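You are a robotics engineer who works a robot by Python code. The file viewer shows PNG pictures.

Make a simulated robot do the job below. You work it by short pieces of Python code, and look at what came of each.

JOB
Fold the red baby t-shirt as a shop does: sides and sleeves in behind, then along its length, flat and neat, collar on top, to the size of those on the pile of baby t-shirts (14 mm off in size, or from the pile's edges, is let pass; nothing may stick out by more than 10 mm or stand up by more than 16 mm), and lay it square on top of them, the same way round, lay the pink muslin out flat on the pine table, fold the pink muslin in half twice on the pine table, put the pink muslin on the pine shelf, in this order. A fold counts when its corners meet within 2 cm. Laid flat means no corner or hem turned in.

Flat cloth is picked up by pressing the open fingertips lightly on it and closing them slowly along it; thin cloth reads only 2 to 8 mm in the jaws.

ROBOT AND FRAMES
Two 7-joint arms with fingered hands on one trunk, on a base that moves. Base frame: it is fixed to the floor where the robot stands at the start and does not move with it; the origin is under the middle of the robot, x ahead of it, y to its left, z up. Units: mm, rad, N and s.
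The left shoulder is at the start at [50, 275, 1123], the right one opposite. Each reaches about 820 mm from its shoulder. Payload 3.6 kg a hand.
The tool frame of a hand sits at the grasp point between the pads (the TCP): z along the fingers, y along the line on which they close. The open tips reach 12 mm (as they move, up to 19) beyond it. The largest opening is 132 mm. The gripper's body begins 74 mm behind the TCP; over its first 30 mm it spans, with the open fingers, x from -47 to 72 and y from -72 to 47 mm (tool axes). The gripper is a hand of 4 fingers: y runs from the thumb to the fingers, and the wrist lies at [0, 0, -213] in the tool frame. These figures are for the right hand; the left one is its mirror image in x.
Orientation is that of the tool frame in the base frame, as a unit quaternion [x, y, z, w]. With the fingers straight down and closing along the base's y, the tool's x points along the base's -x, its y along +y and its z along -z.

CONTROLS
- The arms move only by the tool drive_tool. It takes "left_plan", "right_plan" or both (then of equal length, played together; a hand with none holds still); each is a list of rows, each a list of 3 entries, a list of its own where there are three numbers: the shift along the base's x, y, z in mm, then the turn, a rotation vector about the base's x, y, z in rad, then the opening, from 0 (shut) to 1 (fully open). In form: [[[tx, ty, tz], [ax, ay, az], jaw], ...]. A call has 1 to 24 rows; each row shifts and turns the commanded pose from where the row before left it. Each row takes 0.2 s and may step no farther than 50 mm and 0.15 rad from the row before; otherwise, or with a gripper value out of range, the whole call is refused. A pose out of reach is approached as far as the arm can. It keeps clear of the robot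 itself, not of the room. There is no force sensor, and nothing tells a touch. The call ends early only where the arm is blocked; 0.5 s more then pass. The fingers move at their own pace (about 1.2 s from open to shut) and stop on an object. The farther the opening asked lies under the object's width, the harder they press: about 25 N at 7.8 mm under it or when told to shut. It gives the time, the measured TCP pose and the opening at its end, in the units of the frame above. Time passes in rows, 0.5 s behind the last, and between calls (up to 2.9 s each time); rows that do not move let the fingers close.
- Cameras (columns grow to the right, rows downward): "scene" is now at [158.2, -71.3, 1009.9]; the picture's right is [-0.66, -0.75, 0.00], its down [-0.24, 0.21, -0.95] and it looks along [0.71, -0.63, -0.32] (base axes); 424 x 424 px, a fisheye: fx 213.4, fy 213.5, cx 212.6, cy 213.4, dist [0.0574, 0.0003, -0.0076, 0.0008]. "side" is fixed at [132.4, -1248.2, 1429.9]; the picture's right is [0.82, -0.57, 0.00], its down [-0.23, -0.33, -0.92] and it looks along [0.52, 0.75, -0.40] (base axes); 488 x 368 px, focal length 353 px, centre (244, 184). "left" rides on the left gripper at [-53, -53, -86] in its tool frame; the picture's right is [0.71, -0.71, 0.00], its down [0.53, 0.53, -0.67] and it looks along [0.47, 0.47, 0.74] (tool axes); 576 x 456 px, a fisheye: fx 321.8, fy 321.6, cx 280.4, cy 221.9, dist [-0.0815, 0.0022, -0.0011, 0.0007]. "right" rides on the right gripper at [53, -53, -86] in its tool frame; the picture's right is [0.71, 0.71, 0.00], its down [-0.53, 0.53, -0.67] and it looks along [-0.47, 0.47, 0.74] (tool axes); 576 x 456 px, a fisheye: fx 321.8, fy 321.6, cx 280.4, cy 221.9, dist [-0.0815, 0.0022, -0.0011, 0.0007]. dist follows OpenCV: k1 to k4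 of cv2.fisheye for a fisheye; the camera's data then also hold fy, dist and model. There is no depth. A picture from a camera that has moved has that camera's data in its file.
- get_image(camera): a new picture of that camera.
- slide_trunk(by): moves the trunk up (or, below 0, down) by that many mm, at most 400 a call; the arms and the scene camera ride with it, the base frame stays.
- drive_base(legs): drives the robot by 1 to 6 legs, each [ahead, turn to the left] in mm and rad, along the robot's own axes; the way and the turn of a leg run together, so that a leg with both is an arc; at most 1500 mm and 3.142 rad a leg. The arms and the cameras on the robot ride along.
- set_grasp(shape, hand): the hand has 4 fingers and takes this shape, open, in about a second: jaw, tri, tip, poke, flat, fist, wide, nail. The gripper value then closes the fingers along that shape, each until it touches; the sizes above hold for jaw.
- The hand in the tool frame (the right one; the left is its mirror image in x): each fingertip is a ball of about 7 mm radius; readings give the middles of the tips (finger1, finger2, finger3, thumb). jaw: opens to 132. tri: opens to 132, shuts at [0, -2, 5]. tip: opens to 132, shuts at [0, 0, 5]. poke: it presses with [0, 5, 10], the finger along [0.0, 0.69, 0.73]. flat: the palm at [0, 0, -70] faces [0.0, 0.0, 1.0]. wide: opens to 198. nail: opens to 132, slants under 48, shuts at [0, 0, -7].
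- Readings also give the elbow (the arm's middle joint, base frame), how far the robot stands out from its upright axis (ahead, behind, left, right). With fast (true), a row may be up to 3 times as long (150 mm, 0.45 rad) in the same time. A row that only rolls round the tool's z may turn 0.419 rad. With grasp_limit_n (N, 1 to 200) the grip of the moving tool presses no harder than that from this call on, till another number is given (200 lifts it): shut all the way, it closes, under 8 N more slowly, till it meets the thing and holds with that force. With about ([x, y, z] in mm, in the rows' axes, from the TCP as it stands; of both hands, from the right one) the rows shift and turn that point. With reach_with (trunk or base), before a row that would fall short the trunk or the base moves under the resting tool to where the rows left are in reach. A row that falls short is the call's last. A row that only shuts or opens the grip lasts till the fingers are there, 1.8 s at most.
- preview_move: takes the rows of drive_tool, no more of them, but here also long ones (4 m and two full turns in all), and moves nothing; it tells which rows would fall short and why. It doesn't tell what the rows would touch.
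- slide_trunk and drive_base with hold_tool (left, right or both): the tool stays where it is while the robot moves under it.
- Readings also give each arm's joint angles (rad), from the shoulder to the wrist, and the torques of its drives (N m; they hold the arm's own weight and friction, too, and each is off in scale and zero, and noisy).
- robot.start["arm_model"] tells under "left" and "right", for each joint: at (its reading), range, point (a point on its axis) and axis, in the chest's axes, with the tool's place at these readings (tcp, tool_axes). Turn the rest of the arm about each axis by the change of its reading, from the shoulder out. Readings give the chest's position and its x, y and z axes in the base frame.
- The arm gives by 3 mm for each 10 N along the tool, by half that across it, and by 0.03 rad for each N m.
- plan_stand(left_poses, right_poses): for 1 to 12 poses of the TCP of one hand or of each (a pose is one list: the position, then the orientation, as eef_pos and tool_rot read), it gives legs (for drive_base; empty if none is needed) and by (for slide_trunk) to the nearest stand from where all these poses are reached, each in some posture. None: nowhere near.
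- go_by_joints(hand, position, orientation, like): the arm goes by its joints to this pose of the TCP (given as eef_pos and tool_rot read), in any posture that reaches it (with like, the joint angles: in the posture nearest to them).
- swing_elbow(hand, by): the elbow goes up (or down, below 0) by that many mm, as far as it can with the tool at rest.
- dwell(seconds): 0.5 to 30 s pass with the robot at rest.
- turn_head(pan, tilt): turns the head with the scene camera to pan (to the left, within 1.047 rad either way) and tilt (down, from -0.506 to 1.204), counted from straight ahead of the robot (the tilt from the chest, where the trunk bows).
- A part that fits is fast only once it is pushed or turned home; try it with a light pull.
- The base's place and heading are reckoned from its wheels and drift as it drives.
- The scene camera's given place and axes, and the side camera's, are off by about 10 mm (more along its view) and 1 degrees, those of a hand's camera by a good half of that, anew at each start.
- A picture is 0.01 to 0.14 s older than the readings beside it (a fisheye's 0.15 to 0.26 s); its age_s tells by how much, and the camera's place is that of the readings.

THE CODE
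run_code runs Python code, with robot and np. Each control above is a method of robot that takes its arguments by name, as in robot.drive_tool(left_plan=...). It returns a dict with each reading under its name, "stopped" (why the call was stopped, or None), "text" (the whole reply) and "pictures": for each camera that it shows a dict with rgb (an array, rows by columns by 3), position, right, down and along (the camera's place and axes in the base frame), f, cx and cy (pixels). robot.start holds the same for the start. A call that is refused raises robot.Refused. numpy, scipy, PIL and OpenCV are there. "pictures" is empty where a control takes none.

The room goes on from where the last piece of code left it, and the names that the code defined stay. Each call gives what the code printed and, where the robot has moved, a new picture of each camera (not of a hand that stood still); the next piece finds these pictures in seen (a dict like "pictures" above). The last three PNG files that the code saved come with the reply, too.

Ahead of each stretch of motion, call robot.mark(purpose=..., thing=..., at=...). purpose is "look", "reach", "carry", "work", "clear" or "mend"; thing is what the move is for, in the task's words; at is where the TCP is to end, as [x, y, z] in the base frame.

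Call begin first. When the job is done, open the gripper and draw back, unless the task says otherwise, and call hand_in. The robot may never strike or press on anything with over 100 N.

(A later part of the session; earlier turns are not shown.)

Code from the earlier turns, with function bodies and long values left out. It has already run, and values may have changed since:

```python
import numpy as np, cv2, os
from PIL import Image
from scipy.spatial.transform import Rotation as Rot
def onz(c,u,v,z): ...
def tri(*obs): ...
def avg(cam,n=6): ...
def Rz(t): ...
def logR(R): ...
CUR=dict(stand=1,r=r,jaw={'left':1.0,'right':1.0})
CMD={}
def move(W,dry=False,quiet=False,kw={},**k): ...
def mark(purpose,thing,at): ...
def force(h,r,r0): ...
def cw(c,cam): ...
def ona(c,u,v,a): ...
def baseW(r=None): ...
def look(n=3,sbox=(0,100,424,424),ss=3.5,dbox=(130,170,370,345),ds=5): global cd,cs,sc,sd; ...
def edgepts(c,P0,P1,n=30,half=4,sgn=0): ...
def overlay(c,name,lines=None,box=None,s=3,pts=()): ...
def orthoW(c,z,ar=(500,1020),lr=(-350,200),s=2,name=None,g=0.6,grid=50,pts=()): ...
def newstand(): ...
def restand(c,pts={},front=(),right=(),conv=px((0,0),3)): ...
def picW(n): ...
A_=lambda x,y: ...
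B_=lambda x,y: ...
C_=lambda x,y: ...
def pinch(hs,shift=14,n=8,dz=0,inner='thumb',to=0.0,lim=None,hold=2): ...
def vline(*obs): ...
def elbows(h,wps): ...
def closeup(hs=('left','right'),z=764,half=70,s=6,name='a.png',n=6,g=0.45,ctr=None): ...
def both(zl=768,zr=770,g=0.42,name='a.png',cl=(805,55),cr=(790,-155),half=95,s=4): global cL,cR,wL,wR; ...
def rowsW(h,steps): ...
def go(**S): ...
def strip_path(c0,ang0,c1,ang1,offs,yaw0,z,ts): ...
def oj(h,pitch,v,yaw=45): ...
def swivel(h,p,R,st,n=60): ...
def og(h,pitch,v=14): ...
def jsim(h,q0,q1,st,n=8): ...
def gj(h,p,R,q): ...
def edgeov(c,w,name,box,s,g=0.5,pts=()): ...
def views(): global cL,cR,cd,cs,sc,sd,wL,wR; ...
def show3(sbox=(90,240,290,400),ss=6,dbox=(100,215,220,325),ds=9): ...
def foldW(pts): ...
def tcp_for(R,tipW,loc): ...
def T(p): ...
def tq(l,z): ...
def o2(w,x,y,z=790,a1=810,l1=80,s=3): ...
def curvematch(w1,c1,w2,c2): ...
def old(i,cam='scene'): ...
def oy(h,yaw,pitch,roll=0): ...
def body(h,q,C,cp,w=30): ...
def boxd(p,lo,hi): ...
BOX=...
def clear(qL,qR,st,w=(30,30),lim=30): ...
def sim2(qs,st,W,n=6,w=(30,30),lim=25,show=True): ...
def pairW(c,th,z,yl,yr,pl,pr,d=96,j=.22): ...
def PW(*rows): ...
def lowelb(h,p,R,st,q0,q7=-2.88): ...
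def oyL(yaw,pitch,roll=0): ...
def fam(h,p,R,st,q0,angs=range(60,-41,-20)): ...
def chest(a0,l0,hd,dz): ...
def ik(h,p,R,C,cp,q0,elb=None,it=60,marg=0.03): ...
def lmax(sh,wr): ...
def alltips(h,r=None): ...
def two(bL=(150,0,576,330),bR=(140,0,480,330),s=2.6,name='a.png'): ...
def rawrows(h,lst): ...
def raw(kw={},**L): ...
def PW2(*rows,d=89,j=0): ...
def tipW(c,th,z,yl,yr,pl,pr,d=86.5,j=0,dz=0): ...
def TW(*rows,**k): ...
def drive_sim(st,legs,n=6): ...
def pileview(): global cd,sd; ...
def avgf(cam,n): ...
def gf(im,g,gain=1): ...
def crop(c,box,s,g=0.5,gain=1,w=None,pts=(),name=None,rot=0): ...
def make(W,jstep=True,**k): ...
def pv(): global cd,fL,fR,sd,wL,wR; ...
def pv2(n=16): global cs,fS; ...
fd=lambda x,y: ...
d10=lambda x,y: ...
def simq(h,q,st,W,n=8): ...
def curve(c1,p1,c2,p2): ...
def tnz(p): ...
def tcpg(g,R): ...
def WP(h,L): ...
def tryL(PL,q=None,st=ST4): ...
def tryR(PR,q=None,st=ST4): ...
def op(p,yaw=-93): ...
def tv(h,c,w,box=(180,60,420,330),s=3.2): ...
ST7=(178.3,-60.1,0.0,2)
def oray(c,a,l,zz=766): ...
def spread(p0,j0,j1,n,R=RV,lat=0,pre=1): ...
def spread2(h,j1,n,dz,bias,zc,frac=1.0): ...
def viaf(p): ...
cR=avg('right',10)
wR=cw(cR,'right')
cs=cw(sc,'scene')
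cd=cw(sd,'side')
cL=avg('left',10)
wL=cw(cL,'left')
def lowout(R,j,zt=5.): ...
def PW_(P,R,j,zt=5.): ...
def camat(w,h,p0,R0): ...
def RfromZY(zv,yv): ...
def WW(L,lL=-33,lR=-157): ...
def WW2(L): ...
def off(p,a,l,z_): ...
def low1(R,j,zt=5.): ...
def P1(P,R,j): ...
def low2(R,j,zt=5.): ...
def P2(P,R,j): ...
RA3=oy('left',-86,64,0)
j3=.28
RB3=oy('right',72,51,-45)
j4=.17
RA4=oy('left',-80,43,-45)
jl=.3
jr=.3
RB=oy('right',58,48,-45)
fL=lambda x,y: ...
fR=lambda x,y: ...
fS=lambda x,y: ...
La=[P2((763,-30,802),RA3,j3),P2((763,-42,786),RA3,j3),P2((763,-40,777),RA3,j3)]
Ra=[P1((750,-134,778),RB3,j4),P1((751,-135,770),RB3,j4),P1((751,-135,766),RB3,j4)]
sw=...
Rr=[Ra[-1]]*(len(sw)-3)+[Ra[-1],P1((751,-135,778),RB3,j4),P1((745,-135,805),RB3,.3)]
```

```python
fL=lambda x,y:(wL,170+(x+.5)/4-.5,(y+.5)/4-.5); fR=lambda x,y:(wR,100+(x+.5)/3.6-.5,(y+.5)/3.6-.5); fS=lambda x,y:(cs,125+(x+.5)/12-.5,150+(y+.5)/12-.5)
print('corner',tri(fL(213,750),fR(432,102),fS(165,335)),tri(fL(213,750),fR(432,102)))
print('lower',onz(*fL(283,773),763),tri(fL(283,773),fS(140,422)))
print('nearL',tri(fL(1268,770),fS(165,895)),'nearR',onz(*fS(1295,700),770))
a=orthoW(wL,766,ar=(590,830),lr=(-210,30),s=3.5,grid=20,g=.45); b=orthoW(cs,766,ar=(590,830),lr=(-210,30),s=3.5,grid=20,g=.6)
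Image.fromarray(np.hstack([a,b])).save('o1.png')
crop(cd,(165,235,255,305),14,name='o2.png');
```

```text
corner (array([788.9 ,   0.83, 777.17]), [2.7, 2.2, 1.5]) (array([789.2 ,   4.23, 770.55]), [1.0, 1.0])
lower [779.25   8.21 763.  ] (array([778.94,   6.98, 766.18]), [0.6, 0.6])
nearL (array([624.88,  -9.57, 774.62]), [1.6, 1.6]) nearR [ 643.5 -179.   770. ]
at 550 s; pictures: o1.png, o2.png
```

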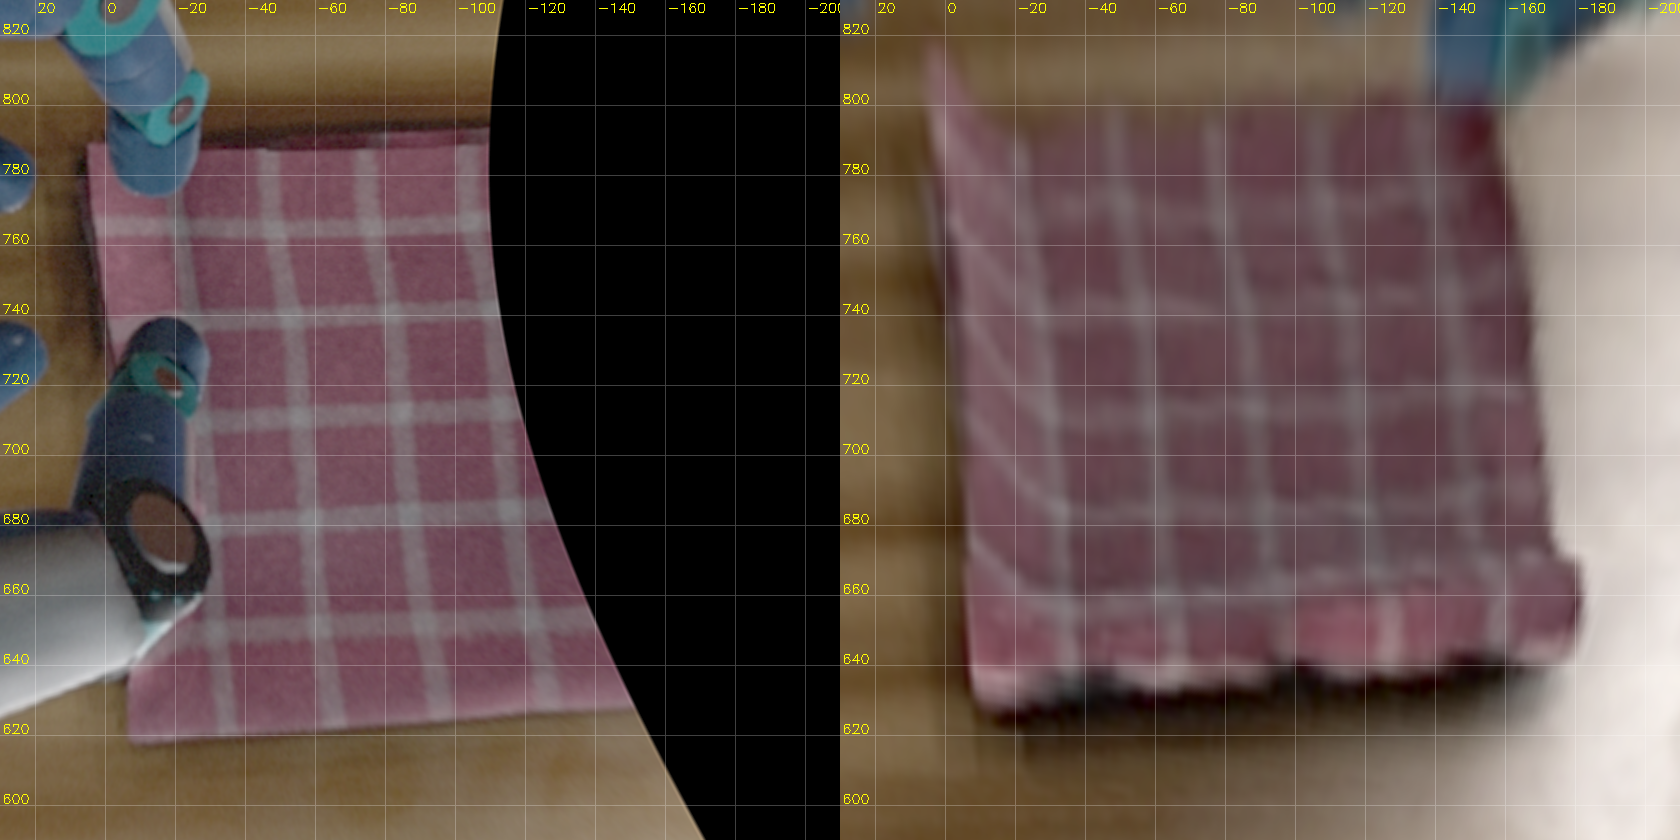

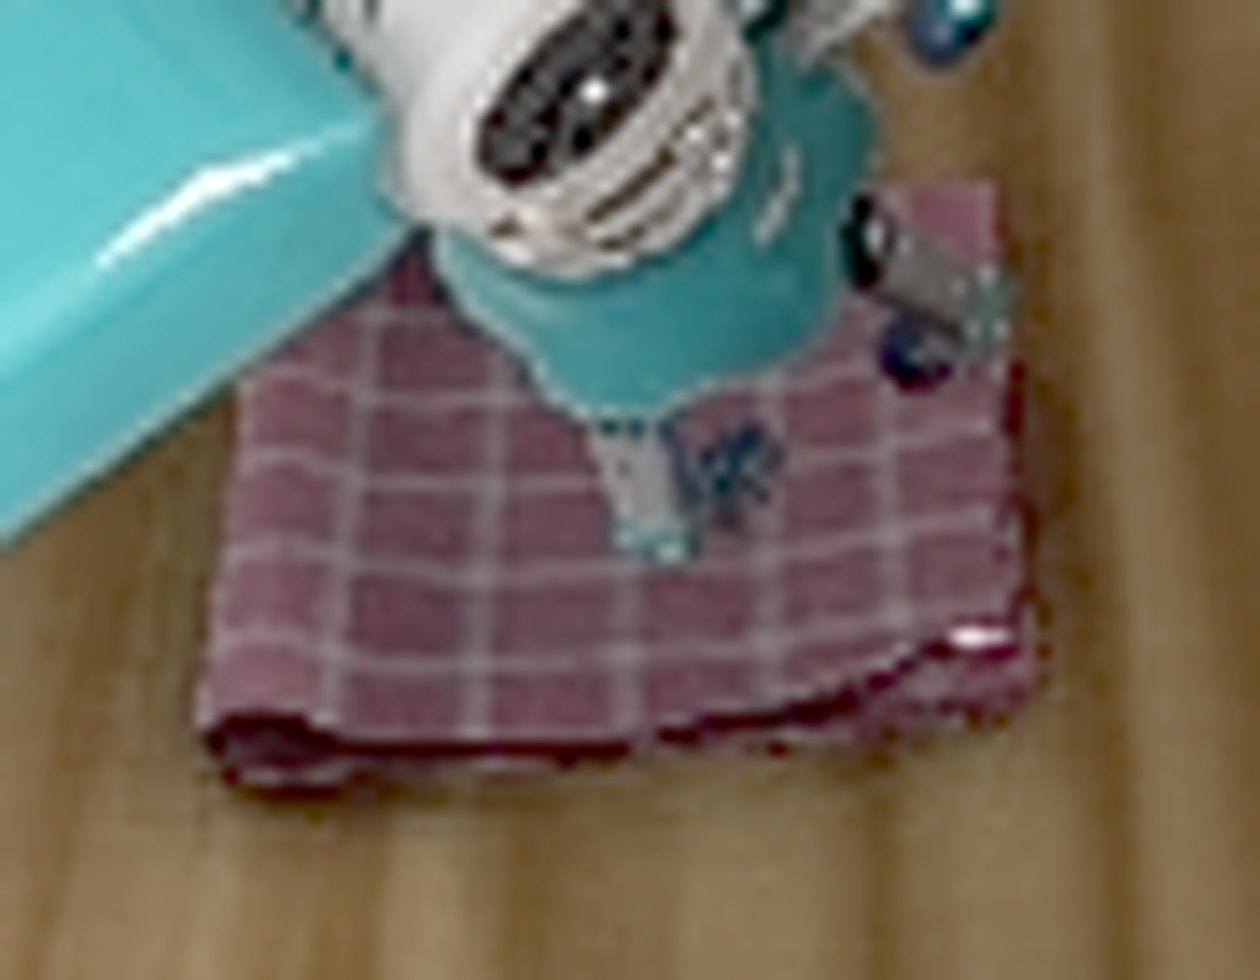

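```python
sd=avg('side',16); cd=cw(sd,'side'); sc=avg('scene',16); cs=cw(sc,'scene')
crop(cd,(215,265,250,298),30,name='o1.png',g=.6)
crop(cs,(185,160,225,195),28,name='o2.png',g=.6)
fD=lambda x,y:(cd,165+(x+.5)/14-.5,235+(y+.5)/14-.5)
print('left corner (check of side cam)',tri(fD(993,183),fS(165,335)))
print('top right',tri(fD(1012,630),fS(965,285)))
print('low right',onz(*fD(1015,715),761))
print('cross 5,1',tri(fD(897,630),fS(893,350)), 'cross 3,2',tri(fD(770,478),fS(628,468)))
```

```text
left corner (check of side cam) (array([786.32,  -0.53, 779.64]), [0.4, 0.4])
top right (array([ 789.12, -152.92,  773.4 ]), [2.9, 2.9])
low right [ 790.92 -159.46  761.  ]
cross 5,1 (array([ 768.04, -138.29,  767.41]), [2.0, 2.0]) cross 3,2 (array([739.83, -85.57, 764.72]), [1.6, 1.6])
at 550 s; pictures: o1.png, o2.png
```

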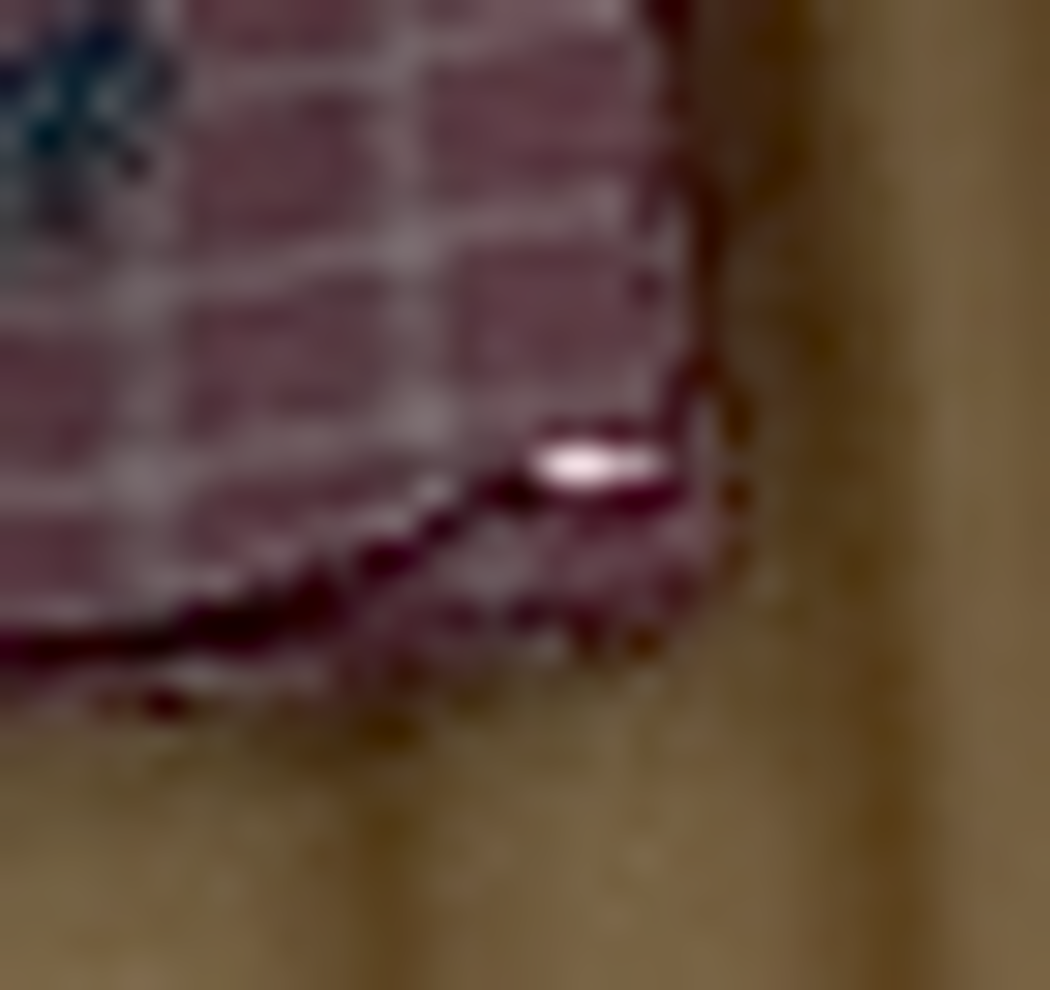

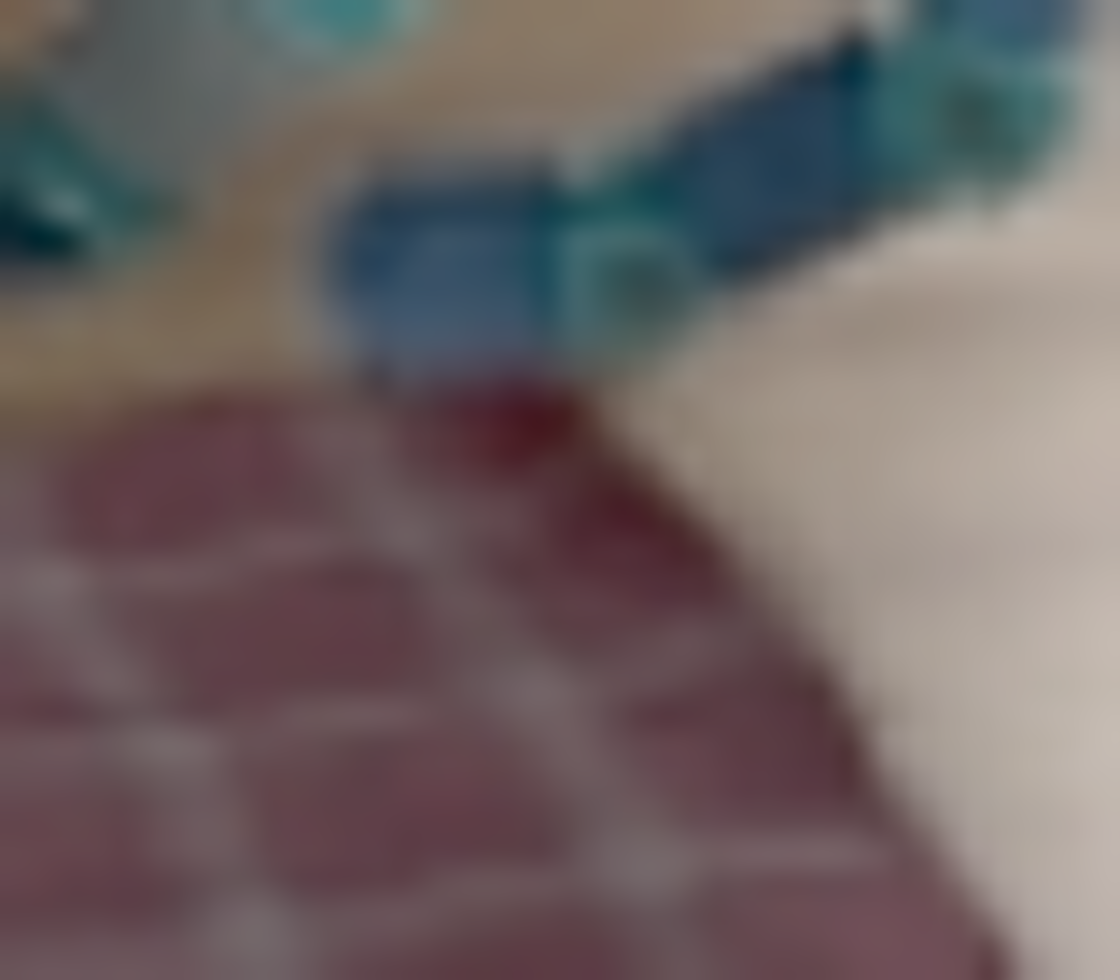

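```python
qs={h:np.array(CUR['r'][h+'_joint angles']) for h in ('left','right')}
RS0=oy('right',49.2,90,-135); RS1=oy('right',45,90,-135); js=.64
r_=7+66*js; print([(RS0@np.array(v)).round() for v in ([r_,0,5],[0,r_,5],[-r_,0,5],[0,-r_,5])],'cam',(RS0@np.array([53,-53,-86])).round())
RLp=oy('left',-42,35,98); RRp=oy('right',54,35,-188)
Lw=[(np.array([690.,40,835]),oy('left',-70,52,35),.3),(np.array([640.,40,830]),oy('left',-58,44,62),.3),(np.array([570.,35,815]),oy('left',-48,38,85),.35),(np.array([535.,10,800]),RLp,.35),PW_((550,-10,742),RLp,.35),PW_((565,-28,758),RLp,.2)]
Rw=[(np.array([712.,-88,810]),RS0,js),(np.array([712.,-88,772]),RS0,js),(np.array([634.,-97,772]),RS1,js),(np.array([560.,-170,820]),oy('right',52,55,-165),.35),PW_((550,-180,742),RRp,.35),PW_((565,-158,758),RRp,.2)]
q2=sim2(qs,ST7,{'left':Lw,'right':Rw},n=6)
print('--- lift')
def WC(L,c=-95,sp=124,ca=0):
    return {'left':WP('left',[((a,c+sp/2,z_),(-yl,p,ro)) for a,z_,yl,yr,p,ro in L]),'right':WP('right',[((a,c-sp/2,z_),(yr,p,-90-ro)) for a,z_,yl,yr,p,ro in L])}
q3=sim2(q2,ST7,WC([(590,820,44,54,38,85),(650,900,48,54,42,70),(740,1000,50,52,42,62),(770,1040,50,50,42,62)]),w=(10,10))
```

```text
[array([32., 37., -5.]), array([ 37., -32.,  -5.]), array([-32., -37.,  -5.]), array([-37.,  32.,  -5.])] cam [-5. 75. 86.]
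l [690.  40. 835.] err 0 elb [418. 289. 874.] wr [ 645.  164. 1004.] [ 0.64  0.32 -0.28  1.68  0.94 -1.57  1.2 ]
r [712. -88. 810.] err 0 elb [ 523. -307. 1024.] wr [ 712.  -88. 1025.] [ 1.3   0.21 -1.01  0.99 -1.99  1.61 -1.48]
      {'Lfing-Rcam': 3}
l [640.  40. 830.] err 0 elb [353. 320. 840.] wr [558. 171. 979.] [ 0.4   0.39 -0.34  2.01  0.83 -1.39  1.  ]
r [712. -88. 772.] err 0 elb [ 516. -301. 1008.] wr [712. -88. 987.] [ 1.25  0.17 -1.04  0.93 -2.02  1.54 -1.51]
      {'Lfing-Rcam': 10, 'Rfing-table': 0}
l [570.  35. 815.] err 0 elb [272. 343. 819.] wr [457. 161. 947.] [ 0.15  0.45 -0.49  2.3   0.54 -1.21  0.87]
r [634. -97. 772.] err 0 elb [ 505. -356.  976.] wr [634. -97. 987.] [ 1.11  0.31 -1.06  1.42 -2.05  1.65 -1.16]
      {'Rfing-table': 0}
l [535.  10. 800.] err 0 elb [231. 329. 807.] wr [404. 128. 923.] [ 0.04  0.41 -0.66  2.36  0.22 -1.13  0.81]
r [ 560. -170.  820.] err 0 elb [ 415. -548.  977.] wr [ 484. -267.  996.] [ 0.78  0.92 -1.02  2.31 -2.34  1.15 -1.53]
      {'Rfing-table': 10, 'Lfing-table': 24}
l [539. -32. 760.] err 0 elb [226. 294. 797.] wr [408.  86. 883.] [ 0.03  0.3  -0.76  2.19  0.09 -1.02  0.8 ]
r [ 534. -161.  760.] err 0 elb [ 322. -569.  916.] wr [ 431. -303.  883.] [ 0.39  0.93 -1.05  2.25 -2.83  0.64 -1.96]
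      {'Rfing-table': 15, 'Lfing-table': 13}
l [556. -42. 771.] err 0 elb [248. 283. 796.] wr [426.  76. 894.] [ 0.09  0.26 -0.74  2.16  0.11 -1.06  0.81]
r [ 554. -146.  771.] err 0 elb [ 344. -557.  916.] wr [ 450. -289.  894.] [ 0.47  0.89 -1.05  2.22 -2.78  0.68 -1.96]
      {'Lfing-table': 4, 'Rfing-table': 3}
--- lift
l [585. -29. 825.] err 0 elb [291. 262. 802.] wr [464.  89. 957.] [ 0.22  0.19 -0.57  2.21  0.29 -1.33  0.92]
r [ 586. -162.  825.] err 0 elb [ 375. -566.  953.] wr [ 487. -299.  957.] [ 0.61  0.96 -0.95  2.25 -2.49  0.79 -1.82]
      {'Lfing-table': 13, 'Rfing-table': 13}
l [646. -29. 905.] err 0 elb [384. 217. 840.] wr [ 539.   90. 1049.] [ 0.53  0.07 -0.33  2.08  0.47 -1.64  1.08]
r [ 647. -162.  905.] err 0 elb [ 429. -549. 1001.] wr [ 553. -291. 1049.] [ 0.86  0.94 -0.83  2.13 -2.11  0.96 -1.67]
      {}
l [ 736.  -28. 1005.] err 0 elb [475. 190. 927.] wr [ 634.   94. 1149.] [ 0.93  0.05 -0.1   1.73  0.59 -1.72  1.12]
r [ 736. -162. 1005.] err 0 elb [ 479. -511. 1056.] wr [ 638. -288. 1149.] [ 1.14  0.87 -0.75  1.8  -1.84  1.08 -1.71]
      {}
l [ 766.  -28. 1045.] err 0 elb [500. 186. 969.] wr [ 664.   94. 1189.] [ 1.08  0.07 -0.05  1.57  0.62 -1.71  1.1 ]
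r [ 766. -162. 1045.] err 0 elb [ 495. -493. 1081.] wr [ 664. -284. 1189.] [ 1.24  0.83 -0.74  1.65 -1.79  1.14 -1.74]
      {}
at 550 s; pictures: none, as the robot has not moved
```

```python
for legs in ([[235,0.09]],[[120,0.14],[120,-0.06]]):
    ST8=drive_sim((178.3,-60.1,0.0,272),legs)[-1]; print(ST8)
    for s in drive_sim((178.3,-60.1,0.0,272),legs)[1::2]:
        a0,l0,hd,_=s; print(np.round(s,2),'FRcorner',(np.array([a0,l0,0])+Rz(hd)@np.array([250,-225,0])).round()[:2],clear(q3['left'],q3['right'],np.array(s),(10,10),45))
ST8=drive_sim((178.3,-60.1,0.0,272),[[235,0.09]])[-1]
q4=sim2(q3,ST8,WC([(1060,1310,48,48,40,62),(1122,1296,44,46,36,64),(1115,1262,44,46,36,66),(1070,1205,44,46,34,75),(1020,1160,44,46,31,85),(990,1142,44,46,28,90)],c=-70),w=(10,10),lim=45)
print(BOX)
```

```text
(np.float64(412.98507862789745), np.float64(-49.53203712361168), 0.09, 272)
[256.62 -58.93   0.03 272.  ] FRcorner [ 513. -276.] {}
[334.87 -55.4    0.06 272.  ] FRcorner [ 598. -265.] {}
[412.99 -49.53   0.09 272.  ] FRcorner [ 682. -251.] {}
(np.float64(417.1684356172844), np.float64(-38.54204573082224), 0.08000000000000003, 272)
[218.29 -59.17   0.05 272.  ] FRcorner [ 479. -272.] {}
[258.19 -56.37   0.09 272.  ] FRcorner [ 528. -257.] {}
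[297.91 -51.71   0.14 272.  ] FRcorner [ 577. -240.] {}
[337.57 -46.53   0.12 272.  ] FRcorner [ 613. -240.] {}
[377.33 -42.14   0.1  272.  ] FRcorner [ 649. -241.] {}
[417.17 -38.54   0.08 272.  ] FRcorner [ 684. -243.] {}
l [1056.   -3. 1315.] err 0 elb [ 728.  201. 1281.] wr [ 946.  119. 1453.] [ 1.23  0.04 -0.04  1.19  0.65 -1.48  0.95]
r [1056. -137. 1315.] err 0 elb [ 764. -459. 1350.] wr [ 946. -259. 1453.] [ 1.23  0.85 -0.73  1.54 -1.82  1.08 -1.76]
      {}
l [1117.   -4. 1301.] err 0 elb [ 736.  192. 1314.] wr [ 992.  117. 1427.] [ 1.34  0.03 -0.01  0.84  0.65 -1.21  0.81]
r [1118. -137. 1301.] err 0 elb [ 776. -428. 1341.] wr [ 997. -262. 1427.] [ 1.25  0.74 -0.73  1.26 -1.82  0.96 -1.97]
      {'Rfing-wallB': 40, 'Lfing-wallB': 42}
l [1110.   -4. 1267.] err 0 elb [ 728.  195. 1285.] wr [ 985.  117. 1393.] [ 1.25  0.02 -0.03  0.92  0.64 -1.19  0.78]
r [1111. -137. 1267.] err 0 elb [ 769. -436. 1322.] wr [ 990. -262. 1393.] [ 1.18  0.75 -0.75  1.32 -1.85  0.91 -1.98]
      {'Rfing-wallB': 43, 'Lfing-wallB': 44}
l [1065.   -3. 1209.] err 0 elb [ 691.  209. 1206.] wr [ 937.  120. 1330.] [ 0.97  0.01 -0.13  1.25  0.61 -1.19  0.69]
r [1065. -137. 1209.] err 0 elb [ 742. -470. 1285.] wr [ 942. -265. 1329.] [ 1.01  0.81 -0.79  1.57 -2.01  0.79 -1.97]
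      {}
l [1015.   -3. 1164.] err 0 elb [ 643.  225. 1148.] wr [ 883.  125. 1275.] [ 0.73  0.02 -0.23  1.5   0.59 -1.14  0.55]
r [1015. -137. 1164.] err 0 elb [ 710. -498. 1253.] wr [ 887. -270. 1275.] [ 0.84  0.87 -0.82  1.78 -2.24  0.68 -1.95]
      {'Lfing-shelf': 21, 'Rfing-shelf': 21, 'Rfing-brR': 43}
l [ 985.   -3. 1146.] err 0 elb [ 610.  235. 1121.] wr [ 848.  129. 1247.] [ 0.6   0.04 -0.29  1.63  0.58 -1.08  0.48]
r [ 985. -137. 1146.] err 0 elb [ 687. -510. 1232.] wr [ 853. -274. 1247.] [ 0.72  0.88 -0.81  1.88 -2.41  0.63 -1.93]
      {'Lfing-shelf': 3, 'Rfing-shelf': 3, 'Rfing-brR': 29, 'Rhand-shelf': 39, 'Lhand-shelf': 40}
{'table': ([576, -1500, 734], [1172, 441, 759.5]), 'wallL': ([-999, 458, 0], [1300, 900, 3000]), 'wallB': ([1188, -2000, 0], [1500, 900, 3000]), 'shelf': ([956, -273, 1097], [1188, 260, 1119]), 'brL': ([995, 175, 1075], [1188, 205, 1097]), 'brLv': ([1166, 175, 980], [1188, 205, 1097]), 'brR': ([995, -225, 1075], [1188, -195, 1097]), 'brRv': ([1166, -225, 980], [1188, -195, 1097]), 'pile': ([991, 52, 759], [1146, 237, 852]), 'poster': ([965, -700, 759], [1188, -335, 1080])}
at 550 s; pictures: none, as the robot has not moved
```

```python
r=robot.dwell(seconds=2); CUR['r']=r
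mark('reach','pink muslin',(712,-88,795))
r=move({'left':[(np.array([700.,60,838]),oy('left',-72,54,30),.3),(np.array([630.,55,835]),oy('left',-58,44,62),.3)],
        'right':[(np.array([730.,-105,830]),Rot.from_rotvec(logR(RS0@CMD['right'][1].T)*0.5).as_matrix()@CMD['right'][1],.5),(np.array([712.,-88,796]),RS0,js)]},step=40,rstep=.145)
views()
orthoW(wR,765,ar=(590,830),lr=(-210,30),s=5,grid=20,g=.45,name='o1.png',pts=alltips('right'))
crop(cR,(0,0,576,380),2.8,g=.45,gain=1.2,name='o2.png')
crop(cs,(125,150,250,230),12,g=.7,name='o3.png');
```

```text
t 554.7 stopped None
left tcp [630.5  54.6 834.5] z [ 0.38 -0.61 -0.69] y [0.92 0.34 0.21] w 37.5 elb [343. 335. 846.] q [ 0.36  0.43 -0.33  2.08  0.85 -1.37  1.01]
    tips [[-0.8, 27.3, 6.0], [-0.5, -26.0, 6.5]] tq [7.46 2.6  2.57 2.9  0.16 0.53 0.03]
right tcp [711.9 -87.8 796.5] z [ 0.  0. -1.] y [ 0.76 -0.65  0.  ] w 84.3 elb [ 525. -309. 1019.] q [ 1.27  0.2  -1.03  1.01 -2.01  1.59 -1.47]
    tips [[0.1, 48.4, 6.1], [0.1, -48.3, 5.4]] tq [15.17  2.5   5.63  1.43  0.13  0.08  0.04]
at 555 s; pictures: scene, right, left, side, o1.png, o2.png, o3.png
```

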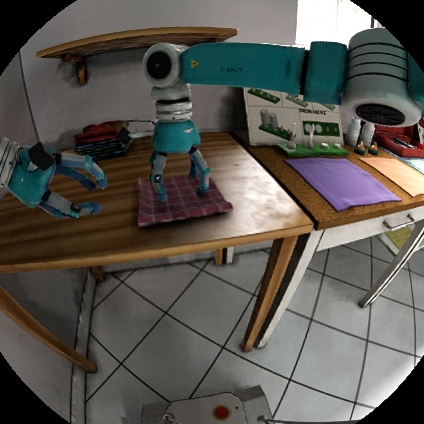

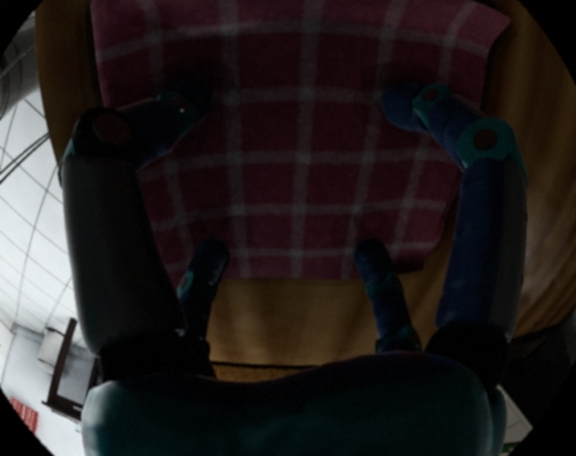

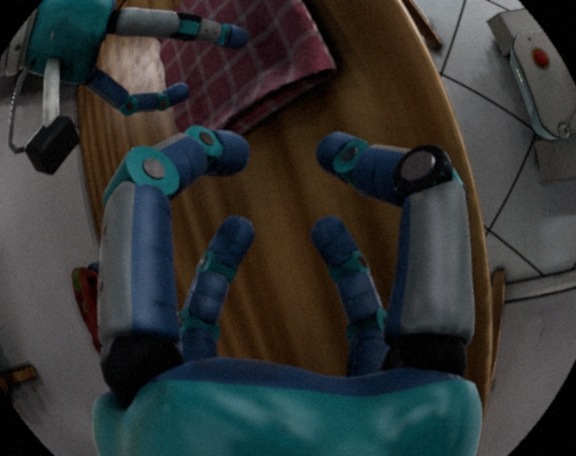

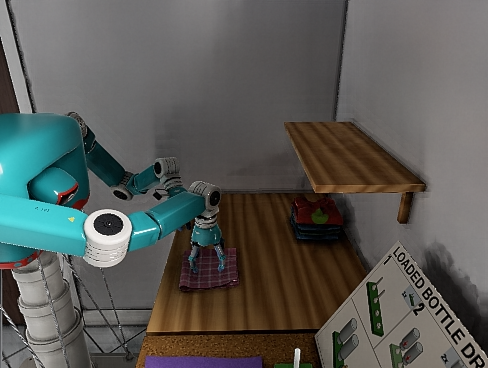

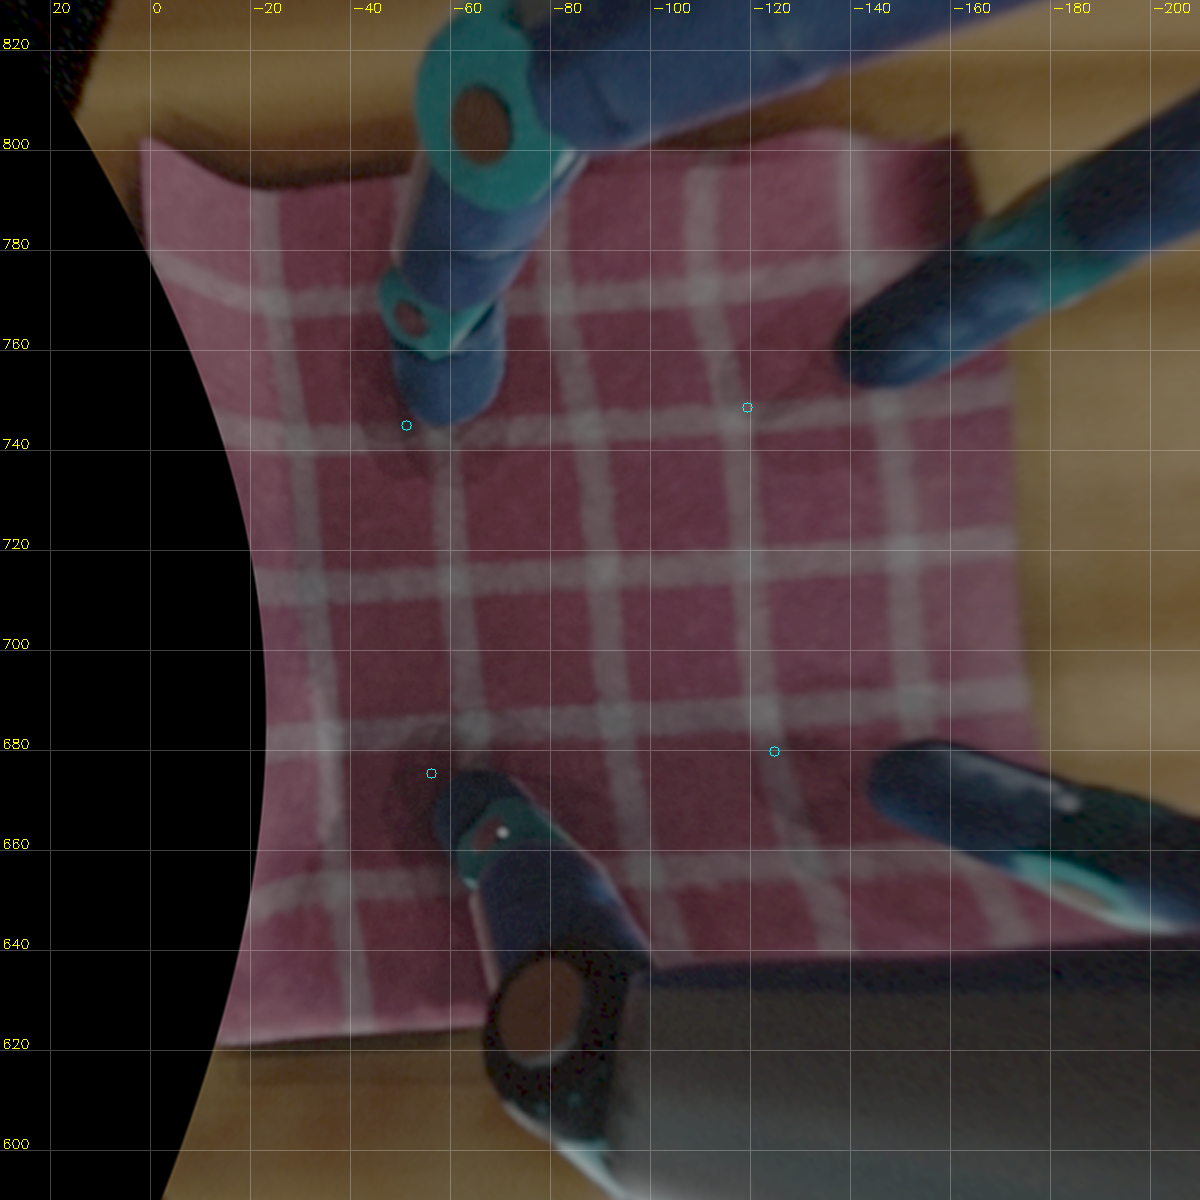

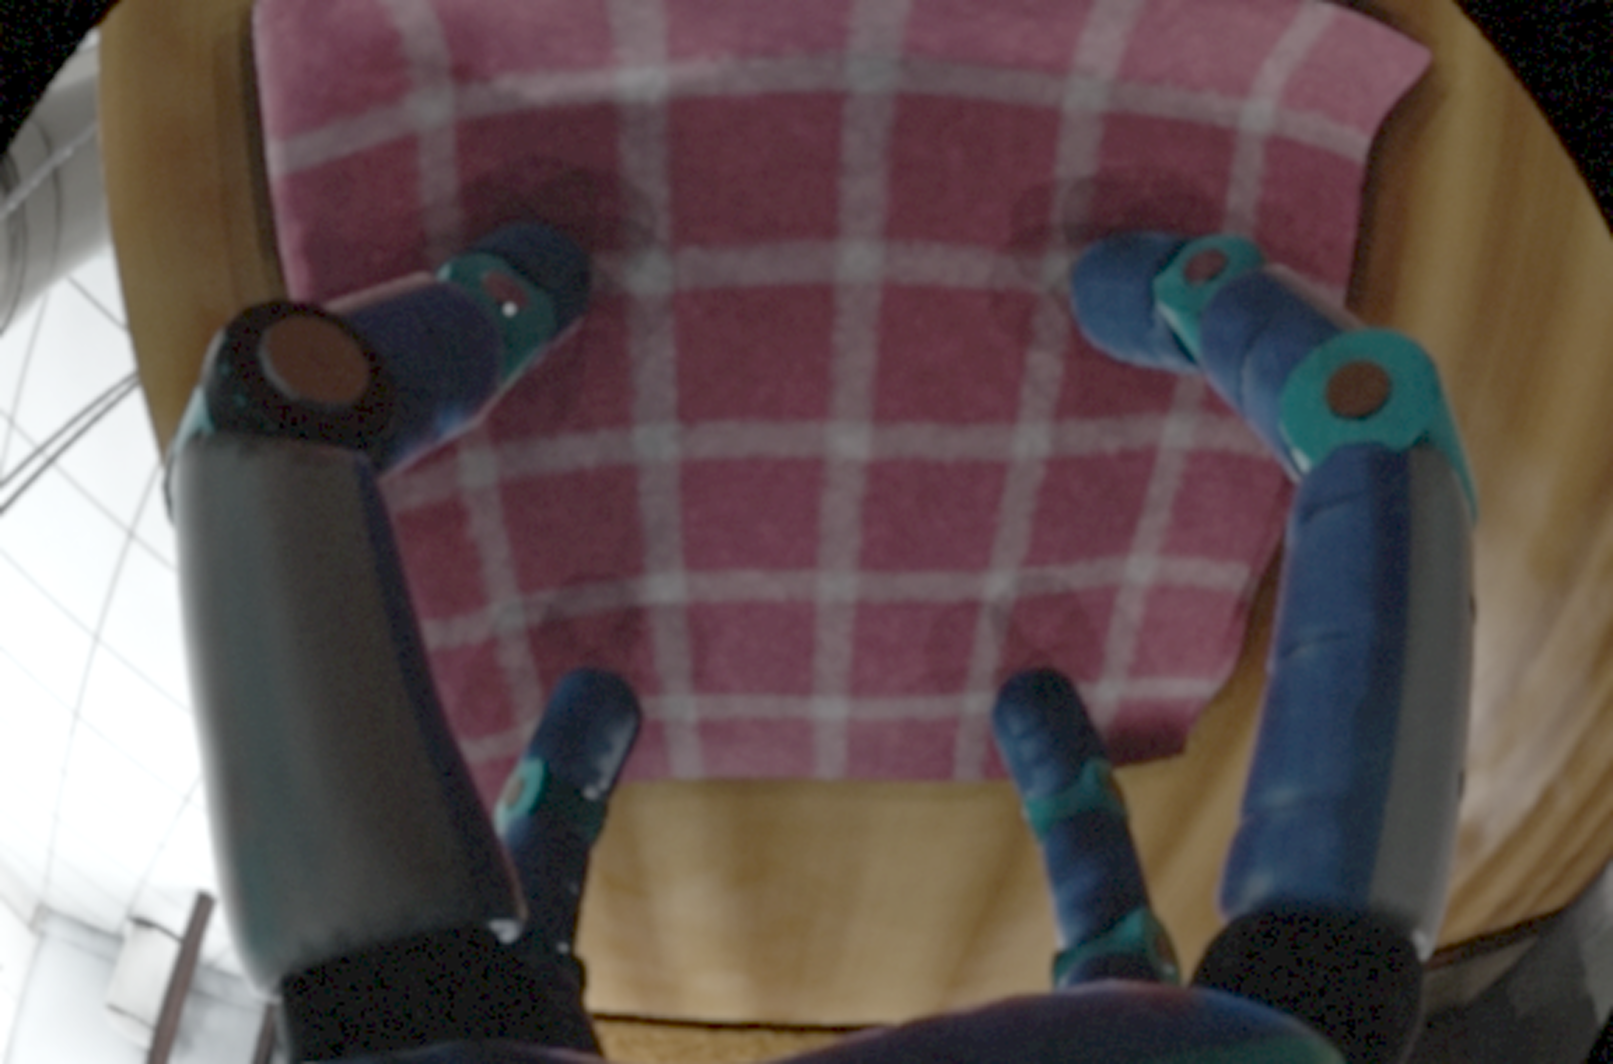

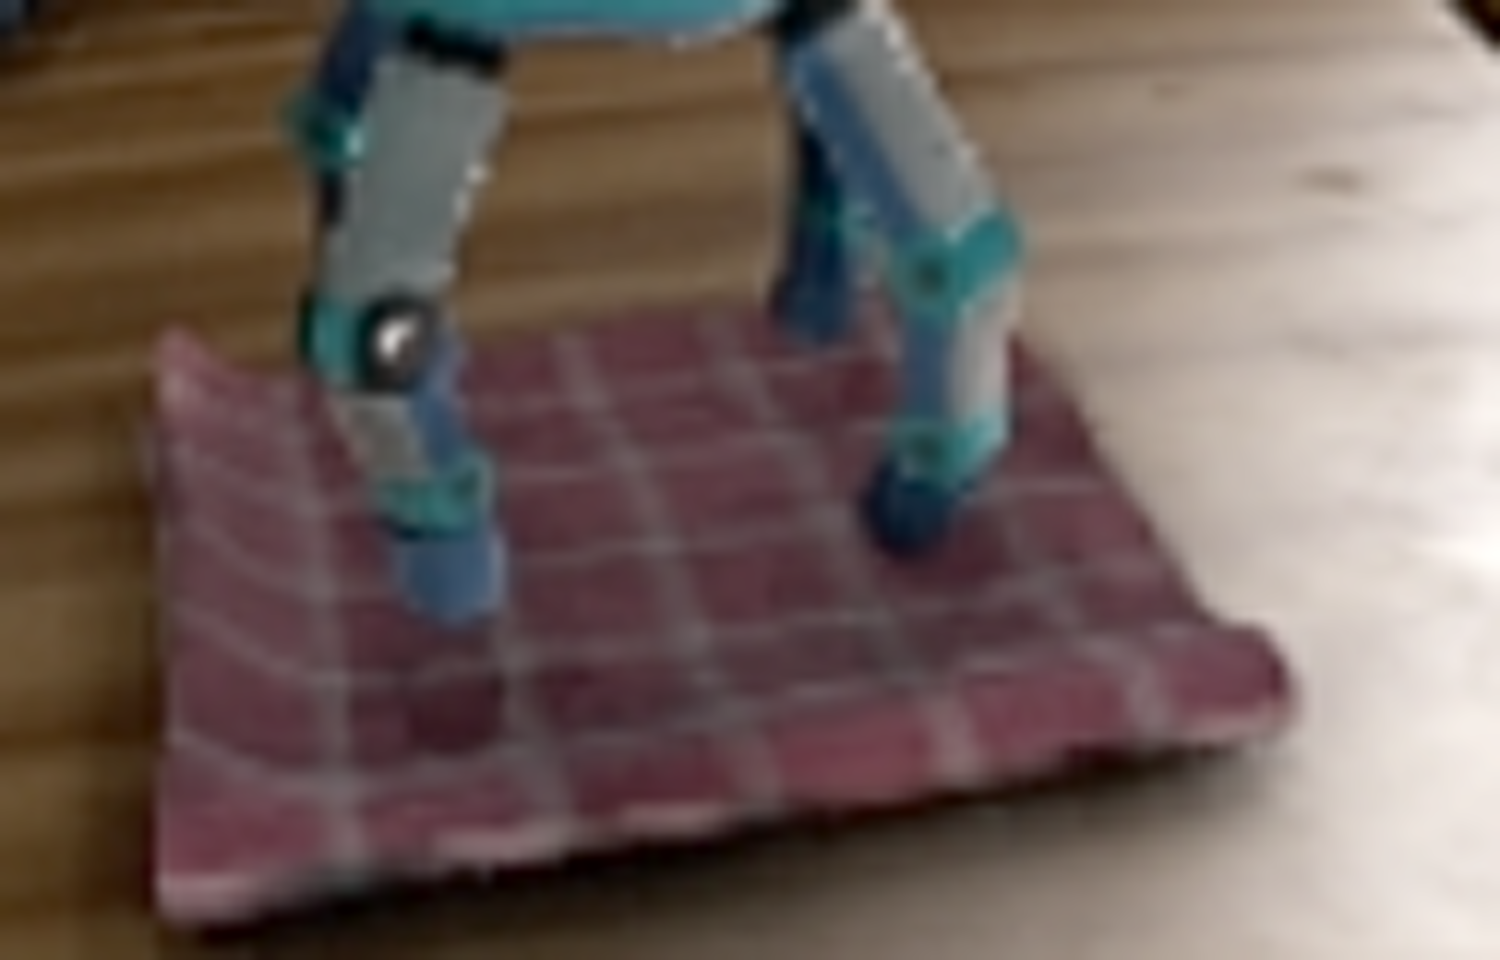

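```python
mark('work','pink muslin',(632,-97,772))
r0=CUR['r']
r=move({'right':[(np.array([712.,-88,780]),RS0,js),(np.array([712.,-88,771.7]),RS0,js),(np.array([712.,-88,771.7]),RS0,js),(np.array([632.,-97,771.7]),RS1,js)]},step=13,rstep=.1,kw=dict(grasp_limit_n=2))
print(force('right',r,r0).round(1))
views()
orthoW(cs,766,ar=(500,760),lr=(-220,30),s=4,grid=20,g=.6,name='o1.png')
crop(cL,(100,0,480,260),4,g=.45,gain=1.2,name='o2.png')
crop(cd,(140,235,240,310),13,name='o3.png');
```

```text
t 557.1 stopped None
right tcp [632.9 -97.1 775.7] z [ 0.01 -0.01 -1.  ] y [ 0.71 -0.71  0.01] w 85.2 elb [ 508. -358.  980.] q [ 1.11  0.32 -1.06  1.45 -2.07  1.66 -1.14]
    tips [[-0.7, 49.3, 4.5], [0.6, -48.9, 6.2]] tq [10.14  1.64  4.24  1.53  0.41  0.2   0.06]
[ 3.5 -0.2  7.7]
at 557 s; pictures: scene, right, side, o1.png, o2.png, o3.png
```

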